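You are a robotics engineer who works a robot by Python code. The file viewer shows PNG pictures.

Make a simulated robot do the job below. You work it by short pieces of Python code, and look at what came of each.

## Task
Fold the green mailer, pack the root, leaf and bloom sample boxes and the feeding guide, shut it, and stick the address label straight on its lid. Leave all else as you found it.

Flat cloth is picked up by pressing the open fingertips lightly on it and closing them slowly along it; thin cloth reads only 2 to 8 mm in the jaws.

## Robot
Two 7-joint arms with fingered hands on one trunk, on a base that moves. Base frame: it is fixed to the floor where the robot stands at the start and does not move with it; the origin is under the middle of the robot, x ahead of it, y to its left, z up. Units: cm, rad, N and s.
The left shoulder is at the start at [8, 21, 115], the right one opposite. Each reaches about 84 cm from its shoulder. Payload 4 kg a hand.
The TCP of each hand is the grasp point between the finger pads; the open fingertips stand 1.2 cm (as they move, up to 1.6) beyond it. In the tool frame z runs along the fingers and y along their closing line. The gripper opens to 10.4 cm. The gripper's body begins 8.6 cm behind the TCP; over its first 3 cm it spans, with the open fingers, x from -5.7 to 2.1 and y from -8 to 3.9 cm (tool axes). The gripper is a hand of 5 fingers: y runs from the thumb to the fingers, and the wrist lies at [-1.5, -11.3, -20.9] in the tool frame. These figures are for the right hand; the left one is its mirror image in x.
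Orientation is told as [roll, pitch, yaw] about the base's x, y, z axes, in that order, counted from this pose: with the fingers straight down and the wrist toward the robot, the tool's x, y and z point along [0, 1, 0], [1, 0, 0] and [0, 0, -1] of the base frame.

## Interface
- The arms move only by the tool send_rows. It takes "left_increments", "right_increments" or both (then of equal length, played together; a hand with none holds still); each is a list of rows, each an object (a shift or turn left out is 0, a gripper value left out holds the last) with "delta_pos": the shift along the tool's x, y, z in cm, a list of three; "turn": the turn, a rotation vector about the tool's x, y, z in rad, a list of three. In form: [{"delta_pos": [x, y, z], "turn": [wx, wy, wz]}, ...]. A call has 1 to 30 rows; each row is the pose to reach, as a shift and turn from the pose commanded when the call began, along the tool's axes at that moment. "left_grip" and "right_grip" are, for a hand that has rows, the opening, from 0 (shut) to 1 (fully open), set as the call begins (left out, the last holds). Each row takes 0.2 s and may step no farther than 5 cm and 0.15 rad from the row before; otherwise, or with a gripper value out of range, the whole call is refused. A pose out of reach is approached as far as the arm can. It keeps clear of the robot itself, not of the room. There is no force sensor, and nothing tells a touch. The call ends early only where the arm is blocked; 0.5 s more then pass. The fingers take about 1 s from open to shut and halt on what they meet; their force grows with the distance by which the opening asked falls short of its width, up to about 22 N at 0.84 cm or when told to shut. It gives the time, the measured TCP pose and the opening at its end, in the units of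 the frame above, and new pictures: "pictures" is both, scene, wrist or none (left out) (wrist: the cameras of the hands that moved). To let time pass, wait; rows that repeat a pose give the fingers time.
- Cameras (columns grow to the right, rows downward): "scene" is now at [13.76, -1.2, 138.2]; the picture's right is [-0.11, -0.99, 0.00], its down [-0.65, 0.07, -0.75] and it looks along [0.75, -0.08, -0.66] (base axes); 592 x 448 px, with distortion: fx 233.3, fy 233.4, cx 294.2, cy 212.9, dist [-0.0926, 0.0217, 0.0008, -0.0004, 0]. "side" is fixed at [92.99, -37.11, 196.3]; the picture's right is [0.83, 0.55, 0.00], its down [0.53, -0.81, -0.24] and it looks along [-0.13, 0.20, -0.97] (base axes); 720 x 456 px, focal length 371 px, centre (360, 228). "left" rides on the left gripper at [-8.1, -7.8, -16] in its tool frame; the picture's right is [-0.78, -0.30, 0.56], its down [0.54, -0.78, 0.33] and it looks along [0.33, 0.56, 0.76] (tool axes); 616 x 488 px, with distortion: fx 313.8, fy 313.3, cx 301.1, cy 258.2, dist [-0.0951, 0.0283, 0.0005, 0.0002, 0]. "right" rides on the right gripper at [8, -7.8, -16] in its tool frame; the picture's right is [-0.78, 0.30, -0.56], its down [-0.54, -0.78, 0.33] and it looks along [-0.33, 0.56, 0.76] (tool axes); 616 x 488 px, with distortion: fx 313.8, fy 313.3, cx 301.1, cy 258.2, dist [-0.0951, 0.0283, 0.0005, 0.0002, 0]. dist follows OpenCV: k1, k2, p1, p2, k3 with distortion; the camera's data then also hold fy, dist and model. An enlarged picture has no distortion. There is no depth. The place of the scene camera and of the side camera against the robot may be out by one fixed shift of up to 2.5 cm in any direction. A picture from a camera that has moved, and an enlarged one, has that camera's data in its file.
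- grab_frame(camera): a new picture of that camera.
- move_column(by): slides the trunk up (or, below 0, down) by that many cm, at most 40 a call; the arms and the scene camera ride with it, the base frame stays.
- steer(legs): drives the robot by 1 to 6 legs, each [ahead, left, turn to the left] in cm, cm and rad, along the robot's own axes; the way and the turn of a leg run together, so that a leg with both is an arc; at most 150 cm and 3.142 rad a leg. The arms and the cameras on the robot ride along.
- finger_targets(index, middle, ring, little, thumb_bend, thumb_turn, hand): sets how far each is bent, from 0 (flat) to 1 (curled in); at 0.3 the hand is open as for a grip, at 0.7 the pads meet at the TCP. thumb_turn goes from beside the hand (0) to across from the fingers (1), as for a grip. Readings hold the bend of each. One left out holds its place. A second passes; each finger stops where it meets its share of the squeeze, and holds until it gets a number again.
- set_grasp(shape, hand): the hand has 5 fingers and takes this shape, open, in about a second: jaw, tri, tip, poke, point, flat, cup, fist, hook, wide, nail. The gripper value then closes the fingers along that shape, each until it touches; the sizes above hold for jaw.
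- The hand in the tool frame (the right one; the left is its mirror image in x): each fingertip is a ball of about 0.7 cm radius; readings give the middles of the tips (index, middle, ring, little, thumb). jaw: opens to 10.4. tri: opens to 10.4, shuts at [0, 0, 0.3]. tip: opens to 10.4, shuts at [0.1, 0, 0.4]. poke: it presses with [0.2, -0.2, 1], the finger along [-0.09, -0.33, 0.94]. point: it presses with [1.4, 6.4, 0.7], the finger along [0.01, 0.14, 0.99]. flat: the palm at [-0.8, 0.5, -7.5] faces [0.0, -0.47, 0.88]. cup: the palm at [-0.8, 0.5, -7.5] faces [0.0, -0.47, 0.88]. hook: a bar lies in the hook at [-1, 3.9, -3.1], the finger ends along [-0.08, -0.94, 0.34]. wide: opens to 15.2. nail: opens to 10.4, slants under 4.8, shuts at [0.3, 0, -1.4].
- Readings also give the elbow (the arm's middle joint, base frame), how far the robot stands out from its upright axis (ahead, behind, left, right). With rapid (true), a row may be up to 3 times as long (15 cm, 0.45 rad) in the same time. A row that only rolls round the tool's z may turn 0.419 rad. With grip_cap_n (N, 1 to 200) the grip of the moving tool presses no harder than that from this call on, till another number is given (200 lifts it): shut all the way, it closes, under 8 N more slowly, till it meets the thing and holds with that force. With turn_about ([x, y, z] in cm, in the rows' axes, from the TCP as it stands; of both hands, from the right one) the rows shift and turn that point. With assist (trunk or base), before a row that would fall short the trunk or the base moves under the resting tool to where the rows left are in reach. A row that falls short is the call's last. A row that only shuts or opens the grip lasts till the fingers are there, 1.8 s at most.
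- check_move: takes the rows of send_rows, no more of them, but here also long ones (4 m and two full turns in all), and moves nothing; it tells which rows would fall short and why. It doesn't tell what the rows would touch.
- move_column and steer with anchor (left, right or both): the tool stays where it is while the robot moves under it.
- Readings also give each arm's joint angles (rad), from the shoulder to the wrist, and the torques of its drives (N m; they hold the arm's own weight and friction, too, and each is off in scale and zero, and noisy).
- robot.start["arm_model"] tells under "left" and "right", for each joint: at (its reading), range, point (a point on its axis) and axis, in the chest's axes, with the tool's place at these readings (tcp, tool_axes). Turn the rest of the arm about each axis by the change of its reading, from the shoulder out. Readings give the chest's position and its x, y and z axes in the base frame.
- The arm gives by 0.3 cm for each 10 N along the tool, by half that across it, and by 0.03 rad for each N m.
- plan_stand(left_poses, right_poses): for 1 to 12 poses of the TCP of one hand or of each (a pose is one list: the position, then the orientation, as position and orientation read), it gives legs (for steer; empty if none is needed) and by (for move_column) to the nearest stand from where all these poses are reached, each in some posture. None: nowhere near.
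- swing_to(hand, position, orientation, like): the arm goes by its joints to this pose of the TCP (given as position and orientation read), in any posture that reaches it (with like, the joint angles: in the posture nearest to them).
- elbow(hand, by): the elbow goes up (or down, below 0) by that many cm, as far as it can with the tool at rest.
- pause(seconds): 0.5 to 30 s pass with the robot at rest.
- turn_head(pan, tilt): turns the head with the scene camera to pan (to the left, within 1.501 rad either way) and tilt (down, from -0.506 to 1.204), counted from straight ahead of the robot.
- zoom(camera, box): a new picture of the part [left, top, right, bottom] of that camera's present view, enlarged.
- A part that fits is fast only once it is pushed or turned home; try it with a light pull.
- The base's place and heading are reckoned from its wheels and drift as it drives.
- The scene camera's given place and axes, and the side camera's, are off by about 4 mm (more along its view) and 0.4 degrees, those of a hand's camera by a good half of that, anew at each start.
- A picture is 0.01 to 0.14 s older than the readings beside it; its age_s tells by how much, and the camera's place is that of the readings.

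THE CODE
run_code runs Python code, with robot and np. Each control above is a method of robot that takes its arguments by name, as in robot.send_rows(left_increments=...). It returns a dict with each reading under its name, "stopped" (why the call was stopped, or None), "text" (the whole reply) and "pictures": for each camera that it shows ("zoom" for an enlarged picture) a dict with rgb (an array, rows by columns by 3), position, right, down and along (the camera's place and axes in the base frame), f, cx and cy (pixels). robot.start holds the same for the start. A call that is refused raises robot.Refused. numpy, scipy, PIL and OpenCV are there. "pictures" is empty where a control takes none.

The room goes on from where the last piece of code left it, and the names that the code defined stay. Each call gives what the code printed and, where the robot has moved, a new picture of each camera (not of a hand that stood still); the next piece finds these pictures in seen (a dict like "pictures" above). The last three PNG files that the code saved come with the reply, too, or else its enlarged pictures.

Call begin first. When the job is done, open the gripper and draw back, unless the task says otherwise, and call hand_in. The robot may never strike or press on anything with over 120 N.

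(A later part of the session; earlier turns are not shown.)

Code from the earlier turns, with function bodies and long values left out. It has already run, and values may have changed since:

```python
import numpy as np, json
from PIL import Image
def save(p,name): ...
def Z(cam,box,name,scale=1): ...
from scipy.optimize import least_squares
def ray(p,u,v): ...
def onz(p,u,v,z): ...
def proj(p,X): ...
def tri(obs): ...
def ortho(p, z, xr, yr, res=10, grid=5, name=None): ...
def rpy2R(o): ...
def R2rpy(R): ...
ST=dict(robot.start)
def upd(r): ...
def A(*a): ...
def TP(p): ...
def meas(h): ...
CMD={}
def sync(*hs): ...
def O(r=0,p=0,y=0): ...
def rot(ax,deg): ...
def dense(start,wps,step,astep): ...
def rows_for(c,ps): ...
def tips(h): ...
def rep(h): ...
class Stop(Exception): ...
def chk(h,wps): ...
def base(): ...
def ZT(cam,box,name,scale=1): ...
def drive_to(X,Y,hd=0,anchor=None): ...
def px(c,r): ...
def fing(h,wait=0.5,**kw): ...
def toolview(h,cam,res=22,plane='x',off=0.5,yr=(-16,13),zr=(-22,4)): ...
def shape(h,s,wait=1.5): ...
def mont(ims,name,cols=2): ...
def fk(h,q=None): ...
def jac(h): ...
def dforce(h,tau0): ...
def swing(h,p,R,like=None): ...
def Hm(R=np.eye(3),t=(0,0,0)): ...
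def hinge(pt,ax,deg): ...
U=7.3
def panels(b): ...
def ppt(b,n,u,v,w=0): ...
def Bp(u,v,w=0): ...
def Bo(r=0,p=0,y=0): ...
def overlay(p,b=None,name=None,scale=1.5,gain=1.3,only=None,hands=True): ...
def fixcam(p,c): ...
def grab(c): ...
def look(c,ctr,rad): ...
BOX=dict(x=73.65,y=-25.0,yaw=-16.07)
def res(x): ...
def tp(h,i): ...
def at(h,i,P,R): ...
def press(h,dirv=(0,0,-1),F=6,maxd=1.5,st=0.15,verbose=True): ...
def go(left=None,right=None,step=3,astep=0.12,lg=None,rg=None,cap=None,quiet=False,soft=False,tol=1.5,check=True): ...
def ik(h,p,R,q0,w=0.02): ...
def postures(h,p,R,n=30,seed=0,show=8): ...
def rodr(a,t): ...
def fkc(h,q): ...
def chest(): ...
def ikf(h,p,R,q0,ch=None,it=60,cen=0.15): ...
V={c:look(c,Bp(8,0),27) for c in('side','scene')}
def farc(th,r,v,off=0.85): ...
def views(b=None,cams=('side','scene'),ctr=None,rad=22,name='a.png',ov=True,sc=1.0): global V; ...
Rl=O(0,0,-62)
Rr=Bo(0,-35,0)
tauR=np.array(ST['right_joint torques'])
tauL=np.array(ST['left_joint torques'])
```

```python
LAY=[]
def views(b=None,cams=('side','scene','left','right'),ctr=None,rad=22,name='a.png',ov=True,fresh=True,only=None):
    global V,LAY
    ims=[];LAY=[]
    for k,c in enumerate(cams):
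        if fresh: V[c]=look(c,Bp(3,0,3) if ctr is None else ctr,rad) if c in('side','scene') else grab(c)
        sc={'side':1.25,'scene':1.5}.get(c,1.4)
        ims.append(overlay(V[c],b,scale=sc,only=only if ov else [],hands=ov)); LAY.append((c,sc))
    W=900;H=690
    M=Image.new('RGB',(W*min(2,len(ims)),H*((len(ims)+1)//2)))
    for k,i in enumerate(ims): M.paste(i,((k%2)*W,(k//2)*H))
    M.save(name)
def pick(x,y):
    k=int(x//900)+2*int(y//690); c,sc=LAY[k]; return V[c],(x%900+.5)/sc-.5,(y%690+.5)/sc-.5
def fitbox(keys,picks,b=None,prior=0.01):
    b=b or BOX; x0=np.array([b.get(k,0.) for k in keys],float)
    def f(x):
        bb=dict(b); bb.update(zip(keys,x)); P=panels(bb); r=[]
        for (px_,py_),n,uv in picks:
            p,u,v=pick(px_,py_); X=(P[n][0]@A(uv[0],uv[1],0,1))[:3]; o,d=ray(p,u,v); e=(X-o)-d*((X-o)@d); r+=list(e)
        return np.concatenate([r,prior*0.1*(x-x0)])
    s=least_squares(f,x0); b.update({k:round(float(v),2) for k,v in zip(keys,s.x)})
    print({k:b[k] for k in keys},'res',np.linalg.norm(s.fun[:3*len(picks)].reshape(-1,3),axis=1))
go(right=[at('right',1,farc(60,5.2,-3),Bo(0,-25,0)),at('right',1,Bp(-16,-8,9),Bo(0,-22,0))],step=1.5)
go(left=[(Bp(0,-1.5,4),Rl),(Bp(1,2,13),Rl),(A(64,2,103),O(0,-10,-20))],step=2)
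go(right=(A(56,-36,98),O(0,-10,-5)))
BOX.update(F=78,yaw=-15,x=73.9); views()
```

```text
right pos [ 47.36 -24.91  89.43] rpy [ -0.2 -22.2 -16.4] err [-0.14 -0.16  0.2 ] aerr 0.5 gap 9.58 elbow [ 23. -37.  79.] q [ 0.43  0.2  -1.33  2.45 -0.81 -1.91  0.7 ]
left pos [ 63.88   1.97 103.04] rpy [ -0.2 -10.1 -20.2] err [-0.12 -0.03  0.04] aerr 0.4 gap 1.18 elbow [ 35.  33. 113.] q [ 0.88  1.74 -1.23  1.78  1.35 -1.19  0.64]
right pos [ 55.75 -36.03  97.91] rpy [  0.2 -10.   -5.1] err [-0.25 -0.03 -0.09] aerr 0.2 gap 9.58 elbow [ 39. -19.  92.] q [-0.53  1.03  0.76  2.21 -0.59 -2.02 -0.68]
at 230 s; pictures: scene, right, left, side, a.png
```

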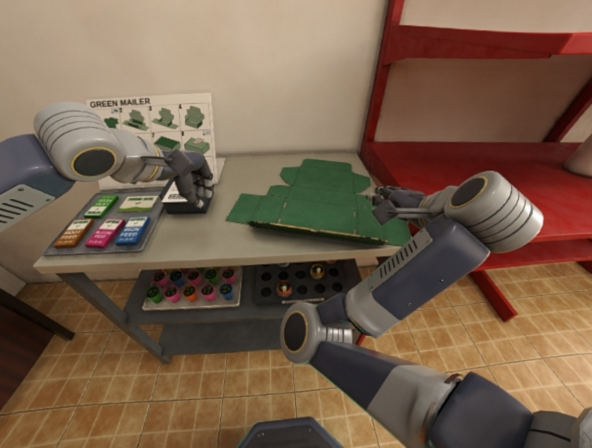

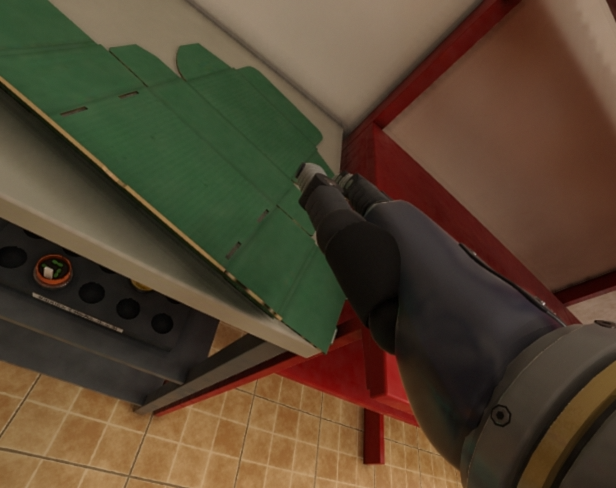

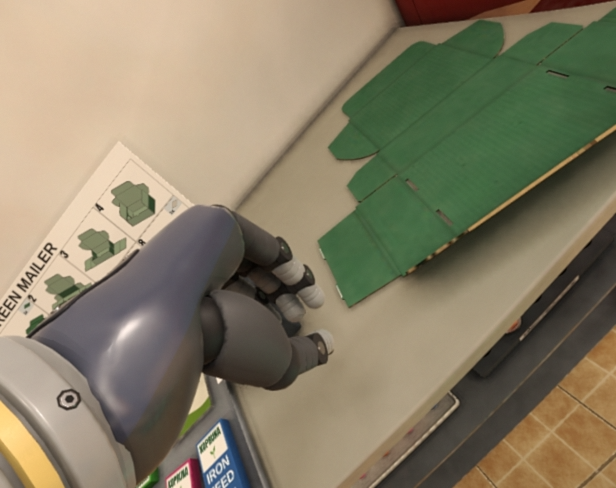

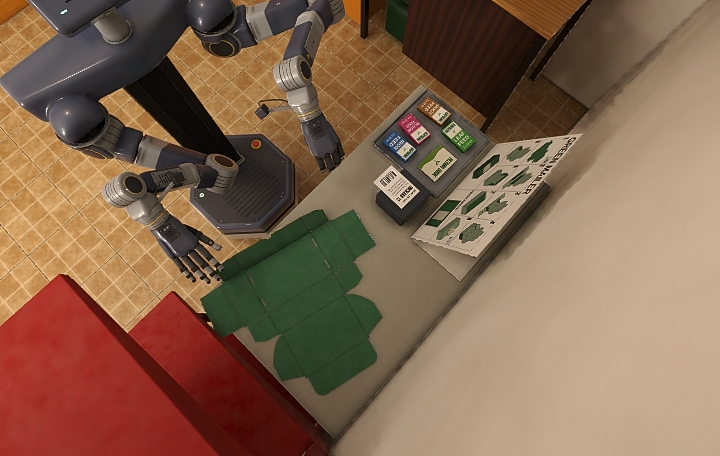

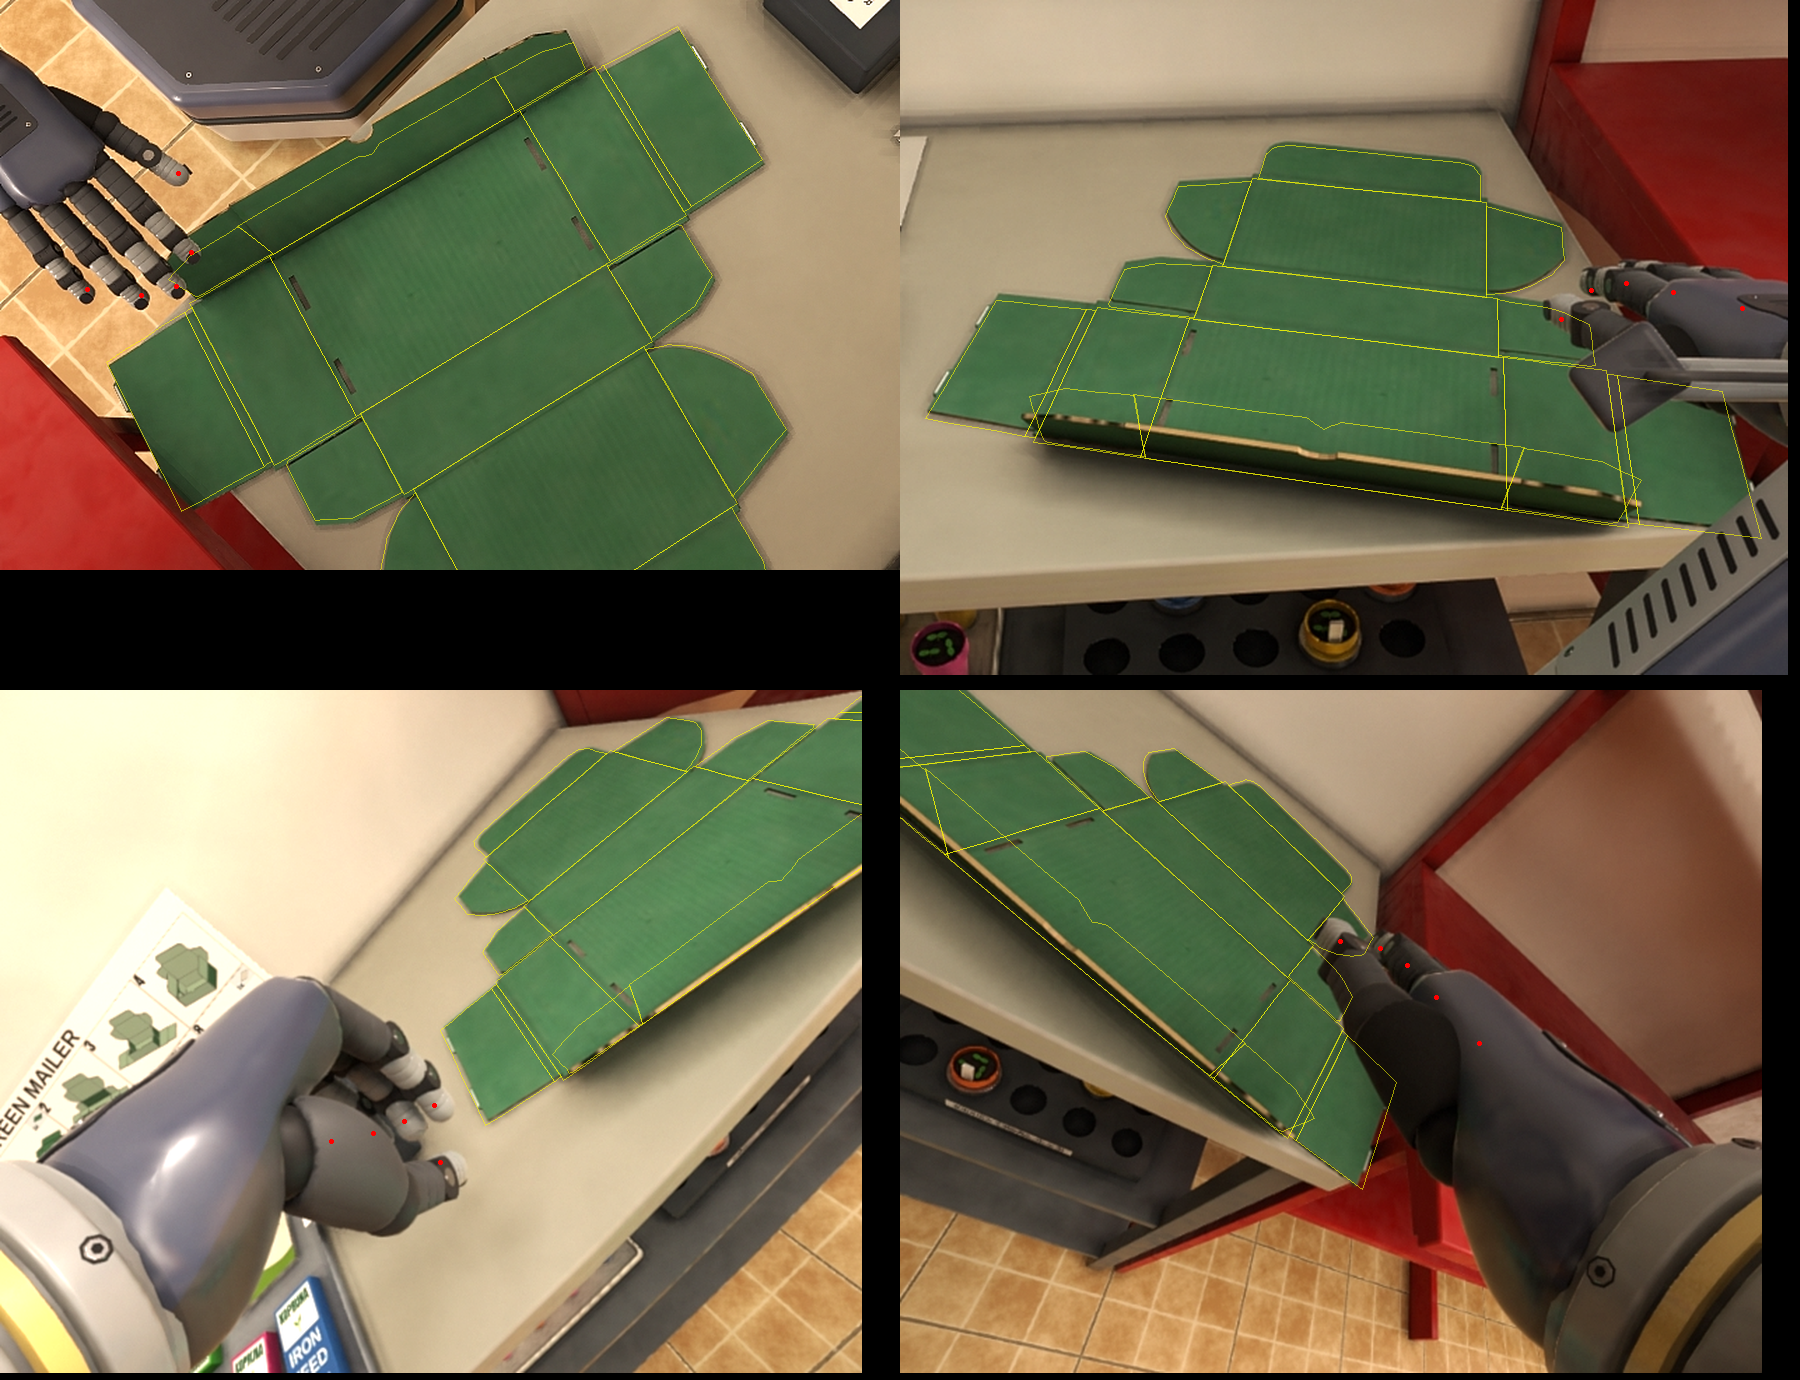

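```python
fitbox(['x','y','yaw','F'],[((679,28),'Il',(-6.6,26.2)),((765,160),'Il',(6.6,26.2)),((182,510),'Ir',(6.6,-26.2)),((788,428),'Dl',(25.6,16.45)),((484,57),'F',(-14.2,11.1)),((231,205),'F',(-14.2,-11.1)),((1137,426),'F',(-14.2,11.1)),((1522,483),'F',(-14.2,-11.1))])
QOUT=[1.1,1.4,-1.5,2.1,0.7,-1.3,1.1]
go(right=(A(52,-26,108),O(0,-15,0)))
swing('right',A(56,-26,108),O(0,-15,0),like=QOUT)
shape('right','jaw',0)
upd(robot.pause(seconds=10))
views(cams=('side','scene'))
```

```text
{'x': 73.96, 'y': -25.01, 'yaw': -15.0, 'F': 60.25} res [0.1  0.18 0.18 0.17 0.14 0.12 0.63 0.05]
right pos [ 51.91 -26.01 107.8 ] rpy [ -0.1 -15.   -0.5] err [-0.09 -0.01 -0.2 ] aerr 0.5 gap 9.58 elbow [ 32.  -6. 104.] q [-1.05  1.46  0.6   2.19 -1.23 -1.9  -0.78]
right pos [ 55.98 -25.9  107.93] rpy [ -0.1 -15.2  -0.1] err [0. 0. 0.] aerr 0.0 gap 9.58 elbow [ 39. -55. 113.] q [ 0.8   1.77 -0.92  2.08  1.17 -1.77  1.16]
at 248 s; pictures: scene, right, side, a.png
```

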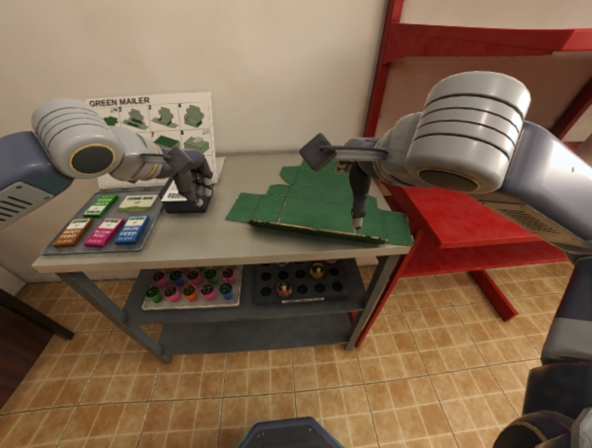

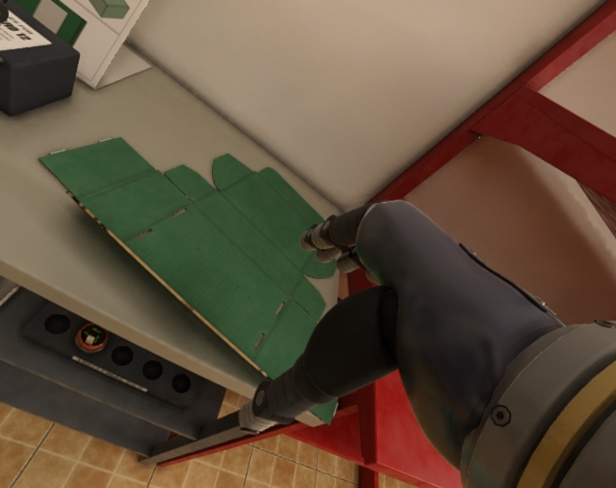

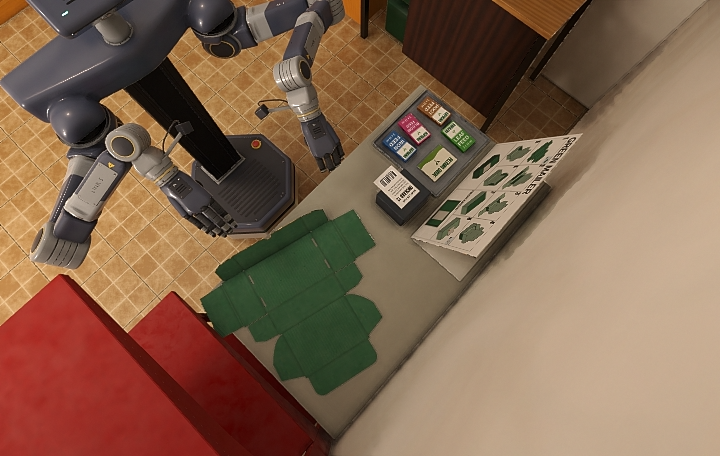

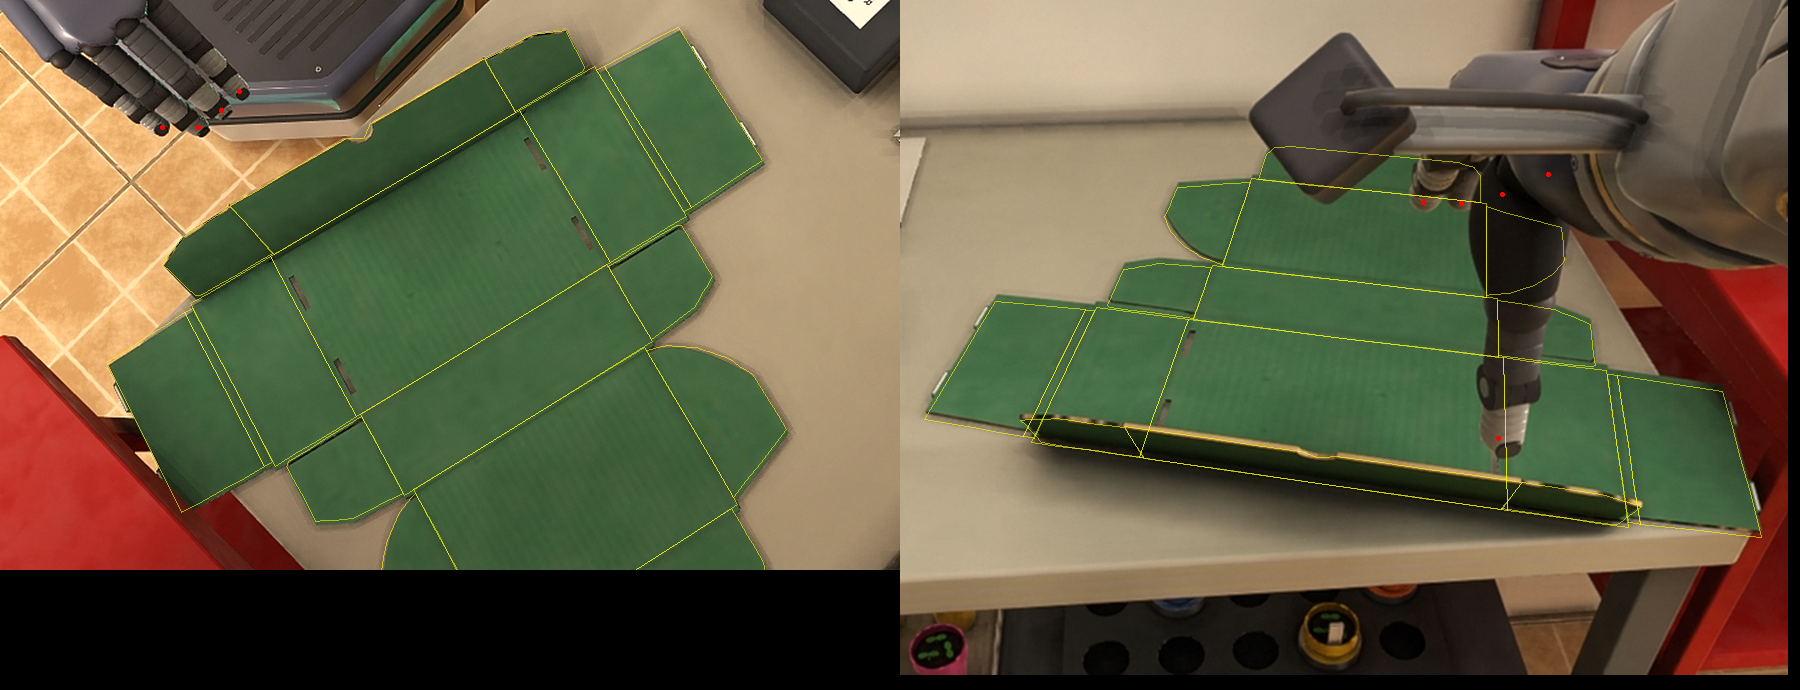

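```python
def outline(b):
    pts=[]
    for n,(M,poly) in panels(b).items():
        q=np.array([(M@A(u,v,0,1))[:3] for u,v in poly+[poly[0]]]); pts.append(np.concatenate([np.linspace(q[i],q[i+1],8) for i in range(len(q)-1)]))
    return np.concatenate(pts)
OBS={'holder':((78,8,86),(89.5,22,95)),'label':((74.5,10,92),(86,20,96)),'card':((92,7,86),(113,52,118)),'shelf':((53,-200,78),(115,-51.3,88.3)),'tray':((64,22,86),(93,50,88))}
def dbox(P,lo,hi): return np.linalg.norm(np.maximum(0,np.maximum(A(*lo)-P,P-A(*hi))),axis=1).min()
def clear(P): return {k:round(float(dbox(P,*v)),1) for k,v in OBS.items()}
path=[(73.96,-25,-15),(67,-21,-17),(65.5,-19.5,-32),(65.5,-17,-48),(66,-14.5,-65),(67,-13,-80)]
for a,b in zip(path[:-1],path[1:]):
    for t in(0.5,1):
        x=A(*a)*(1-t)+A(*b)*t; print(x,clear(outline(dict(BOX,x=x[0],y=x[1],yaw=x[2]))))
def wallgrip(b,r=4.6,v=0,out=0):
    return (ppt(b,'F',-U-r-out,v),rot('z',b['yaw'])@O(0,-(90-b['F']),0))
go(right=(A(52,-44,106),O(0,-15,0)))
go(left=[(A(60,-10,104),O(0,-25,-15)),wallgrip(BOX,v=-1.5,out=6)],lg=0.45)
print(chk('left',[wallgrip(dict(BOX,x=x,y=y,yaw=w),v=-1.5) for x,y,w in path]))
go(left=wallgrip(BOX,v=-1.5),step=1.5)
go(left=CMD['left'],lg=0.0); upd(robot.pause(seconds=0.7)); print(ST['left_fingertips'],ST['left_finger_gap'])
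views()
```

```text
[ 70.48 -23.   -16.  ] {'holder': 5.7, 'label': 8.8, 'card': 10.4, 'shelf': 1.3, 'tray': 18.0}
[ 67. -21. -17.] {'holder': 4.8, 'label': 8.1, 'card': 12.1, 'shelf': 3.3, 'tray': 16.0}
[ 66.25 -20.25 -24.5 ] {'holder': 4.4, 'label': 7.4, 'card': 10.8, 'shelf': 4.5, 'tray': 15.7}
[ 65.5 -19.5 -32. ] {'holder': 3.8, 'label': 6.9, 'card': 10.5, 'shelf': 4.3, 'tray': 15.8}
[ 65.5  -18.25 -40.  ] {'holder': 2.1, 'label': 6.9, 'card': 10.2, 'shelf': 3.9, 'tray': 15.9}
[ 65.5 -17.  -48. ] {'holder': 2.6, 'label': 7.3, 'card': 9.6, 'shelf': 2.6, 'tray': 16.6}
[ 65.75 -15.75 -56.5 ] {'holder': 3.8, 'label': 7.8, 'card': 8.2, 'shelf': 1.8, 'tray': 17.8}
[ 66.  -14.5 -65. ] {'holder': 5.4, 'label': 8.1, 'card': 6.7, 'shelf': 1.8, 'tray': 19.4}
[ 66.5  -13.75 -72.5 ] {'holder': 7.0, 'label': 9.0, 'card': 7.0, 'shelf': 1.9, 'tray': 21.2}
[ 67. -13. -80.] {'holder': 8.0, 'label': 10.0, 'card': 9.0, 'shelf': 2.5, 'tray': 22.3}
right pos [ 52.09 -44.17 106.01] rpy [  0.  -14.7   0.1] err [ 0.09 -0.17  0.01] aerr 0.3 gap 10.37 elbow [ 22. -62. 103.] q [ 1.45  1.4  -0.73  2.13  1.35 -1.61  0.52]
left pos [ 61.18 -23.17  95.46] rpy [ -0.  -29.9 -15.1] err [-0.26  0.04 -0.04] aerr 0.1 gap 4.46 elbow [ 48.  13. 112.] q [ 0.04  1.65 -1.68  1.77  0.44 -1.42  1.64]
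every row is in reach
left fingertips at the last pose, as now bent (base frame): [[61.6, -17.8, 91.3], [63.3, -17.8, 91.3], [65.0, -17.6, 91.7], [66.5, -17.2, 92.9], [62.2, -12.3, 88.3]]
left pos [ 64.23 -24.19  89.98] rpy [  0.1 -29.9 -15.1] err [-0.08 -0.21 -0.31] aerr 0.1 gap 4.46 elbow [ 48.  12. 108.] q [ 0.02  1.52 -1.78  1.63  0.3  -1.3   1.68]
left pos [ 64.23 -24.17  90.03] rpy [  0.1 -29.8 -15.1] err [-0.09 -0.19 -0.26] aerr 0.1 gap 0.0 elbow [ 48.  12. 109.] q [ 0.02  1.52 -1.78  1.64  0.3  -1.3   1.68]
[[-0.9, 0.64, 0.38], [1.13, 0.58, 0.3], [2.83, 0.55, 0.05], [4.17, 0.37, -1.21], [-0.06, -0.56, 0.29]] 0.0
at 257 s; pictures: scene, right, left, side, a.png
```

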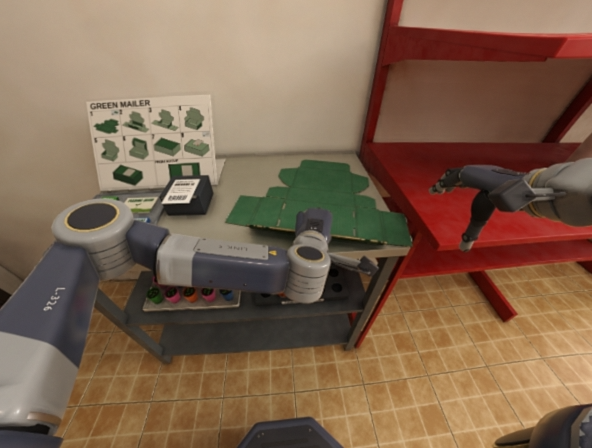

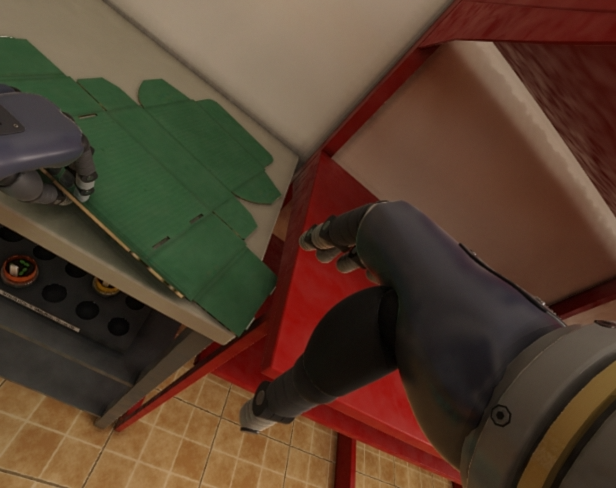

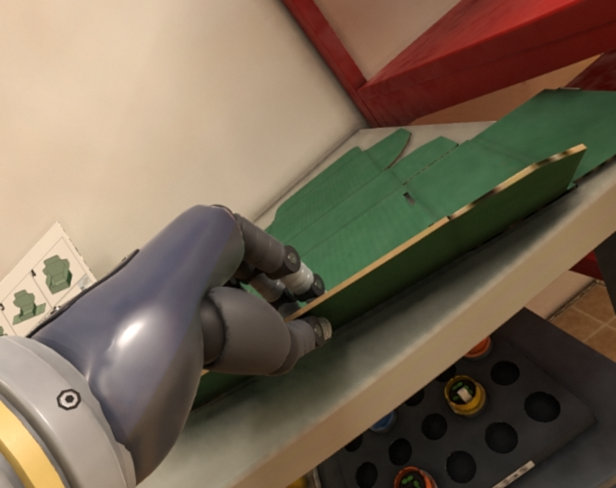

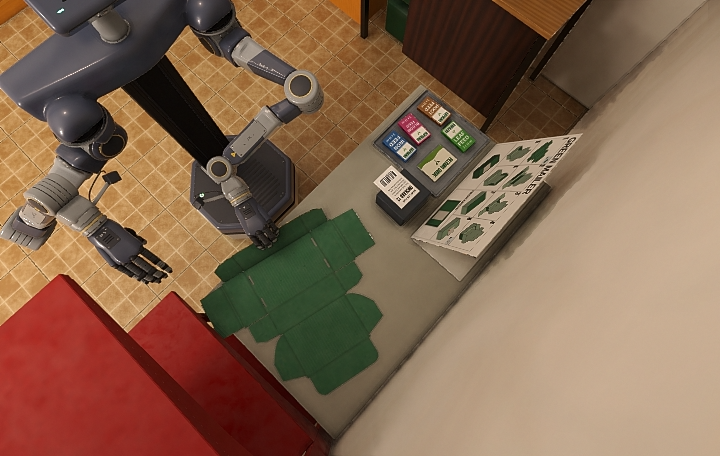

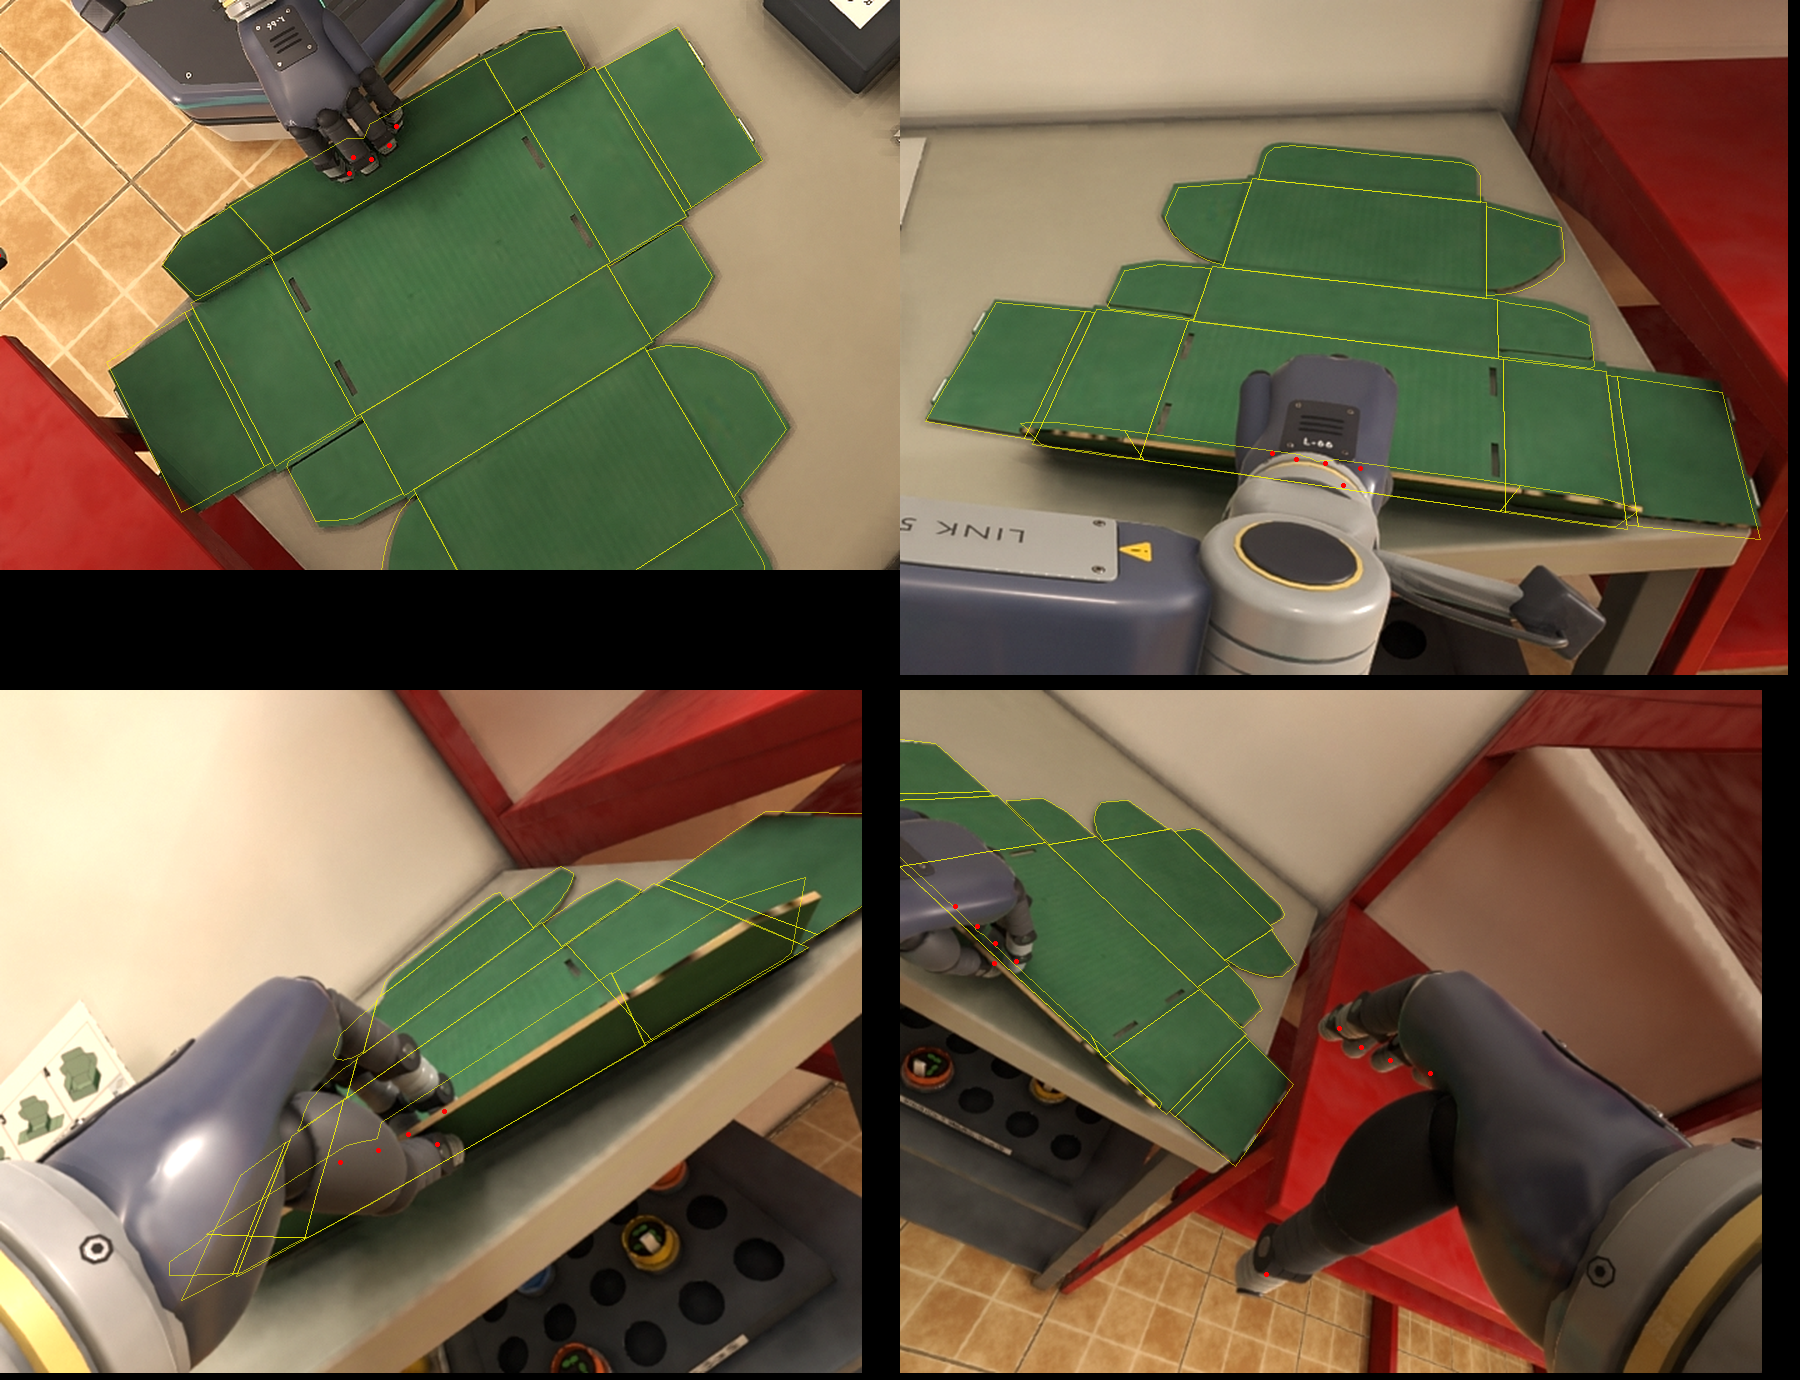

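```python
def dragp(seg,dz=0.6):
    out=[]
    for a,b in zip(seg[:-1],seg[1:]):
        for t in(0.25,0.5,0.75,1):
            x=A(*a)*(1-t)+A(*b)*t; p,R=wallgrip(dict(BOX,x=x[0],y=x[1],yaw=x[2]),v=-1.5); out.append((p+A(0,0,dz),R))
    return out
go(left=[(CMD['left'][0]+A(0,0,0.6),CMD['left'][1])]+dragp(path[:3]),step=0.8,astep=0.04)
BOX.update(x=65.5,y=-19.5,yaw=-32)
views(rad=28,cams=('side','scene'))
```

```text
left pos [ 56.45 -15.73  90.73] rpy [  0.2 -29.9 -32.1] err [-0.13 -0.04 -0.16] aerr 0.2 gap 0.0 elbow [ 44.  25. 111.] q [ 0.48  1.61 -1.88  2.12  0.18 -1.02  1.66]
at 261 s; pictures: scene, left, side, a.png
```

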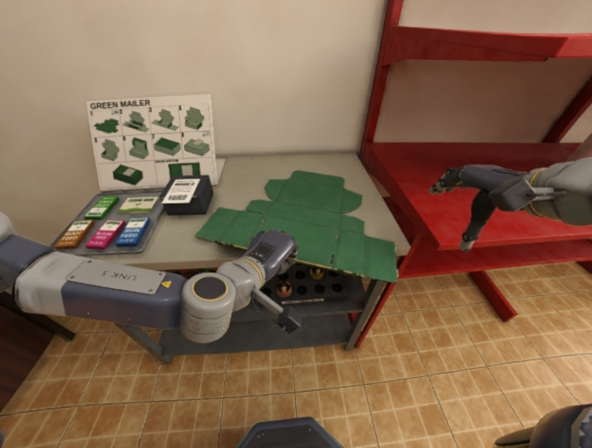

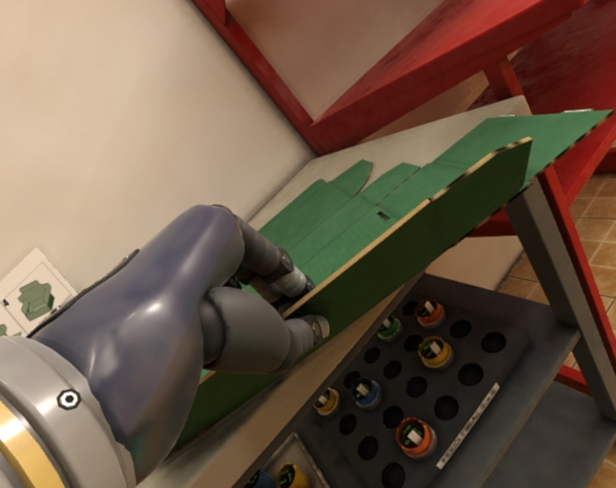

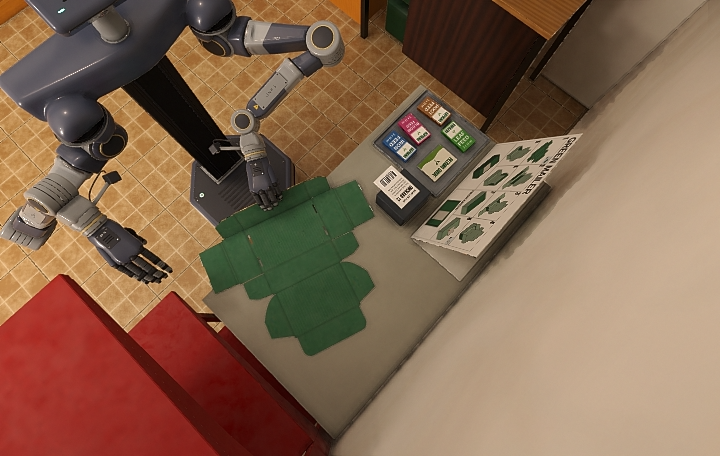

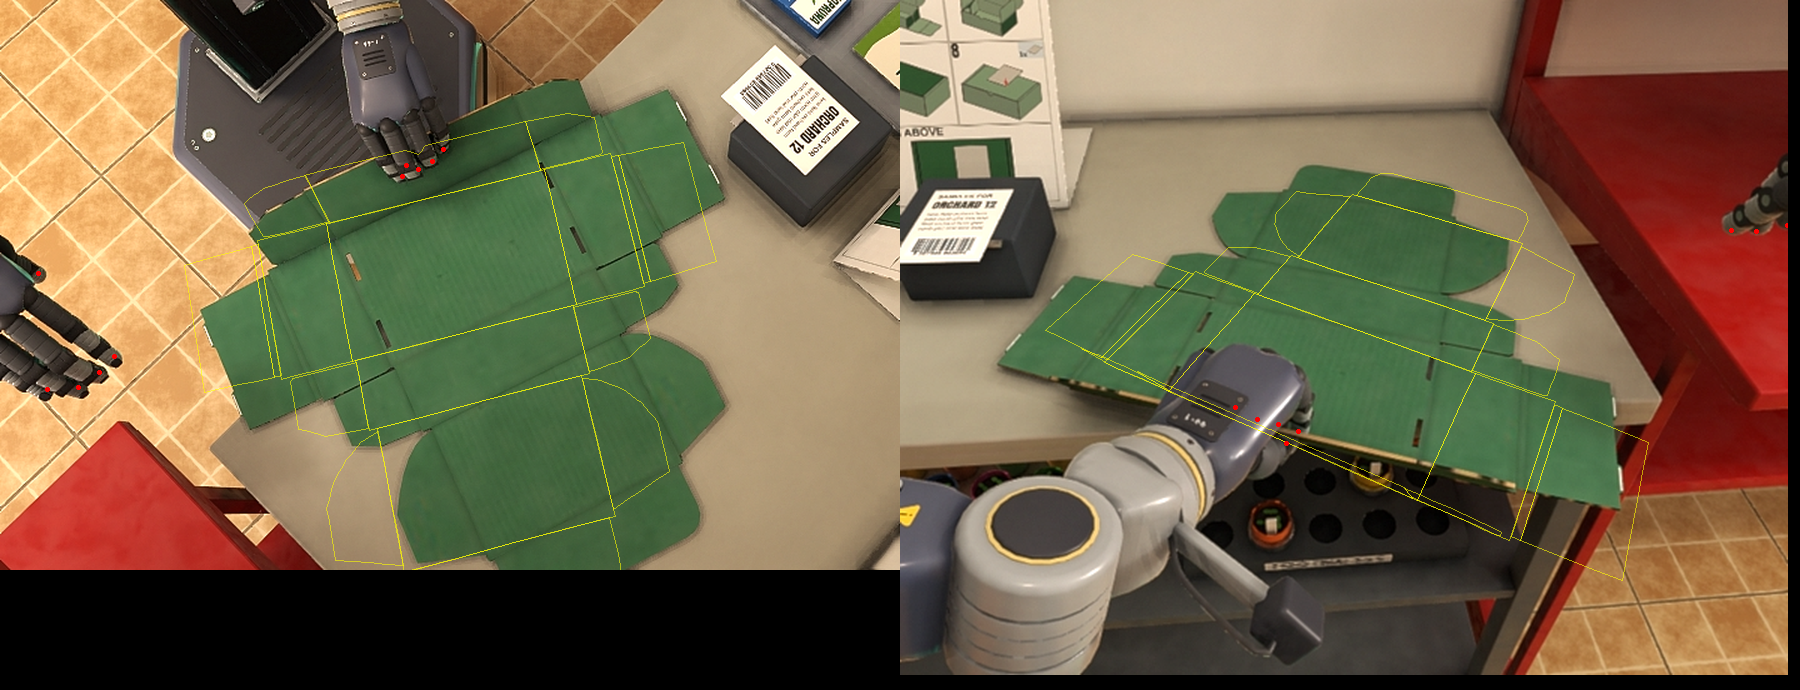

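```python
fitbox(['x','y','yaw','F'],[((668,90),'Il',(-6.6,26.2)),((724,201),'Il',(6.6,26.2)),((250,430),'Ir',(6.6,-26.2)),((201,312),'Ir',(-6.6,-26.2)),((726,404),'Dl',(25.6,16.45)),((415,540),'Dr',(25.6,-16.45)),((1492,484),'F',(-14.2,-11.1))])
print(clear(outline(BOX)),ST['left_fingertips'])
def turn_hand(h,deg,shift=(0,0,0),n=4):
    p,R=CMD[h]; return [(p+A(*shift)*i/n,rot('z',deg*i/n)@R) for i in range(1,n+1)]
go(left=turn_hand('left',-16,(0.5,0,0)),step=0.8,astep=0.04)
print(ST['left_fingertips'])
BOX.update(x=65.3,y=-21,yaw=-35)
views(rad=28,cams=('side','scene'))
```

```text
{'x': 65.33, 'y': -18.2, 'yaw': -19.12, 'F': 61.31} res [1.12 1.05 0.61 0.67 0.72 2.16 4.11]
{'holder': 2.8, 'label': 6.7, 'card': 12.1, 'shelf': 6.2, 'tray': 13.3} [[-0.48, 0.75, 0.5], [1.13, 0.58, 0.3], [2.7, 0.3, -0.07], [4.17, 0.34, -1.29], [-0.05, -0.5, 0.3]]
left pos [ 56.99 -15.75  90.84] rpy [  0.1 -29.9 -48.1] err [-0.09 -0.05 -0.05] aerr 0.2 gap 0.0 elbow [ 41.  29. 113.] q [ 0.63  1.67 -1.9   2.03  0.17 -0.51  1.55]
[[-0.45, 0.77, 0.37], [1.13, 0.52, 0.29], [2.75, 0.15, -0.03], [4.17, 0.34, -1.29], [-0.05, -0.5, 0.3]]
at 263 s; pictures: scene, left, side, a.png
```

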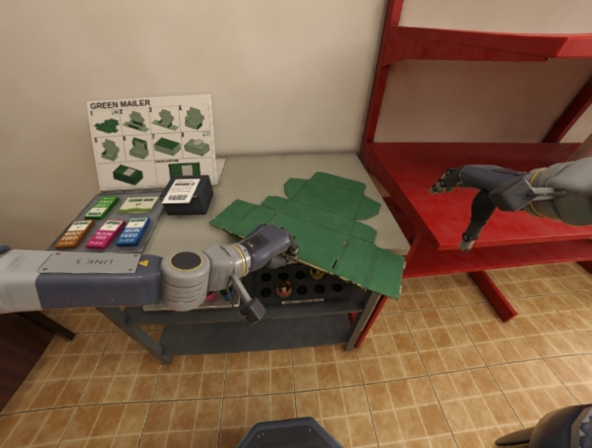

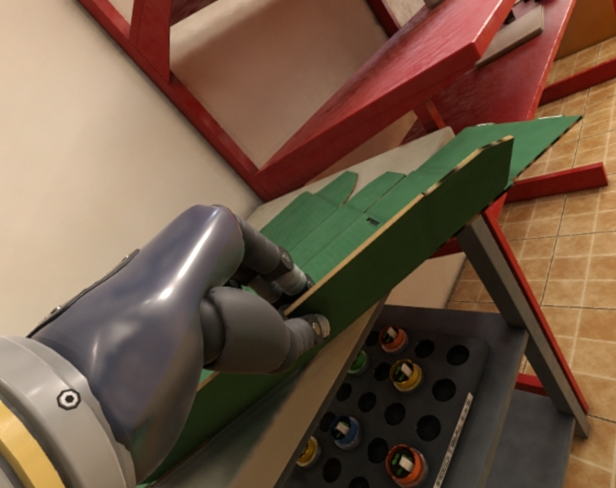

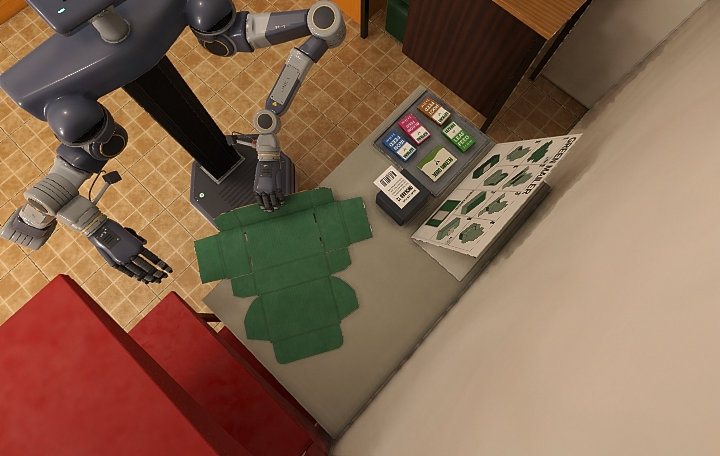

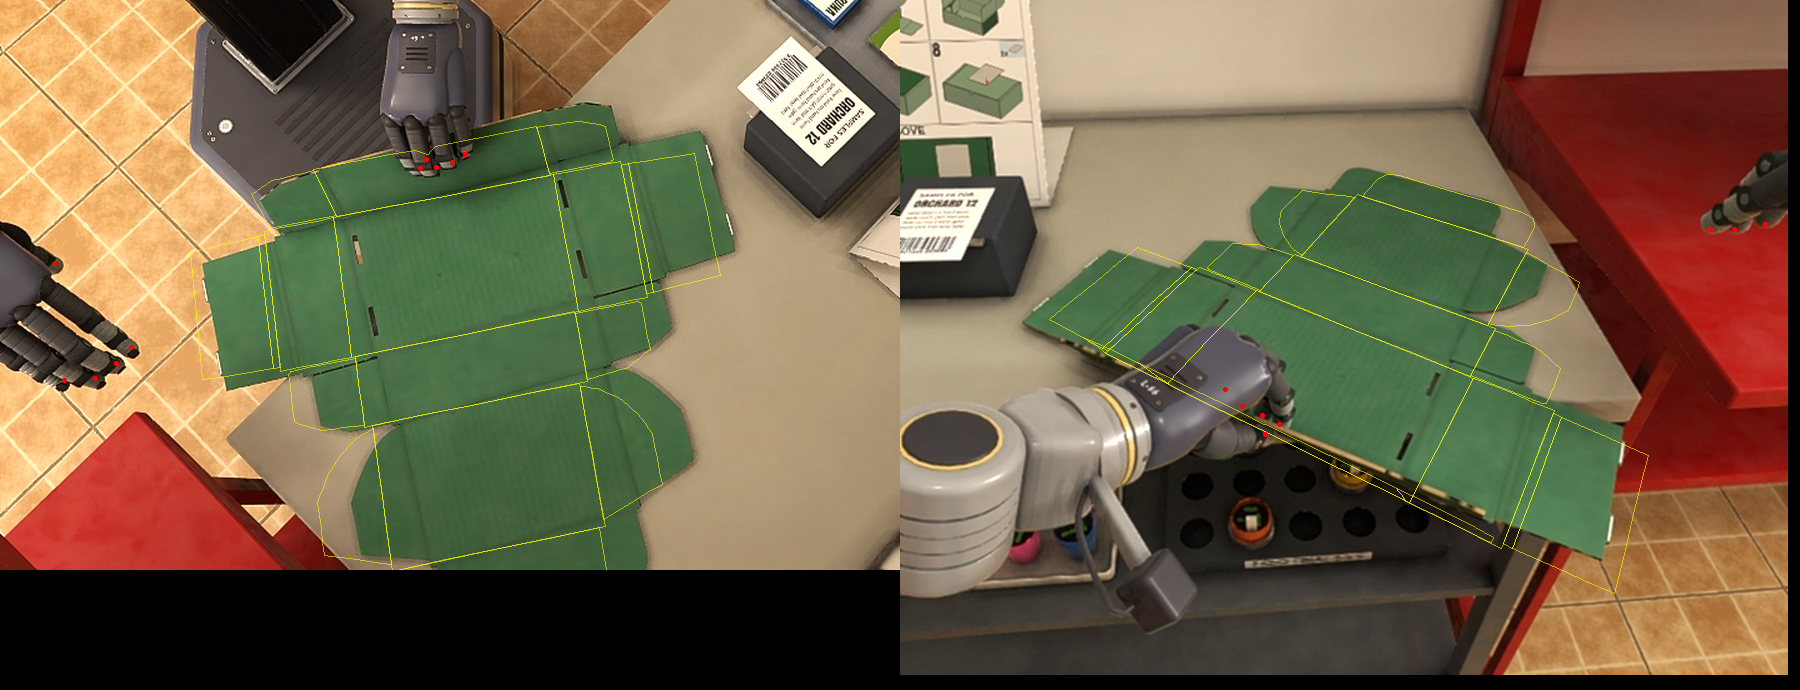

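```python
fitbox(['x','y','yaw','z','roll','pitch'],[((702,131),'Il',(-6.6,26.2)),((735,250),'Il',(6.6,26.2)),((226,390),'Ir',(6.6,-26.2)),((203,264),'Ir',(-6.6,-26.2)),((694,461),'Dl',(25.6,16.45)),((360,555),'Dr',(25.6,-16.45)),((1023,324),'Il',(-6.6,26.2)),((1108,250),'Il',(6.6,26.2)),((1603,559),'Ir',(-6.6,-26.2)),((1624,428),'Ir',(6.6,-26.2)),((1268,186),'Dl',(25.6,16.45)),((1546,262),'Dr',(25.6,-16.45))])
print(clear(outline(BOX)))
# rigid relation hand<->box
def carry(h,b0,b1):
    p,R=CMD0[h]; Rz=rot('z',b1[2]-b0[2]); c0=A(b0[0],b0[1],0); c1=A(b1[0],b1[1],0); return (c1+Rz@(p-c0),Rz@R)
def carrypath(h,b0,seg):
    out=[];a=b0
    for b in seg:
        for t in(0.25,0.5,0.75,1): out.append(carry(h,b0,A(*a)*(1-t)+A(*b)*t))
        a=b
    return out
CMD0=dict(CMD); b0=(BOX['x'],BOX['y'],BOX['yaw'])
go(left=carrypath('left',b0,[(65.3,-18.5,-42),(65.5,-16,-55)]),step=0.8,astep=0.04)
BOX.update(x=65.5,y=-16,yaw=-55)
views(rad=30,cams=('side','scene'),ctr=Bp(8,0))
```

```text
{'x': 66.04, 'y': -19.37, 'yaw': -30.85, 'z': 86.78, 'roll': -0.19, 'pitch': 0.12} res [0.08 0.21 0.06 0.06 0.14 0.2  0.14 0.08 0.16 0.2  0.26 0.21]
{'holder': 3.6, 'label': 6.4, 'card': 10.0, 'shelf': 4.7, 'tray': 15.5}
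left pos [58.74 -9.01 90.74] rpy [  0.2 -29.7 -72.2] err [-0.09 -0.03 -0.15] aerr 0.2 gap 0.0 elbow [ 37.  32. 116.] q [ 0.82  1.76 -1.98  1.72  0.1   0.4   1.43]
at 267 s; pictures: scene, left, side, a.png
```

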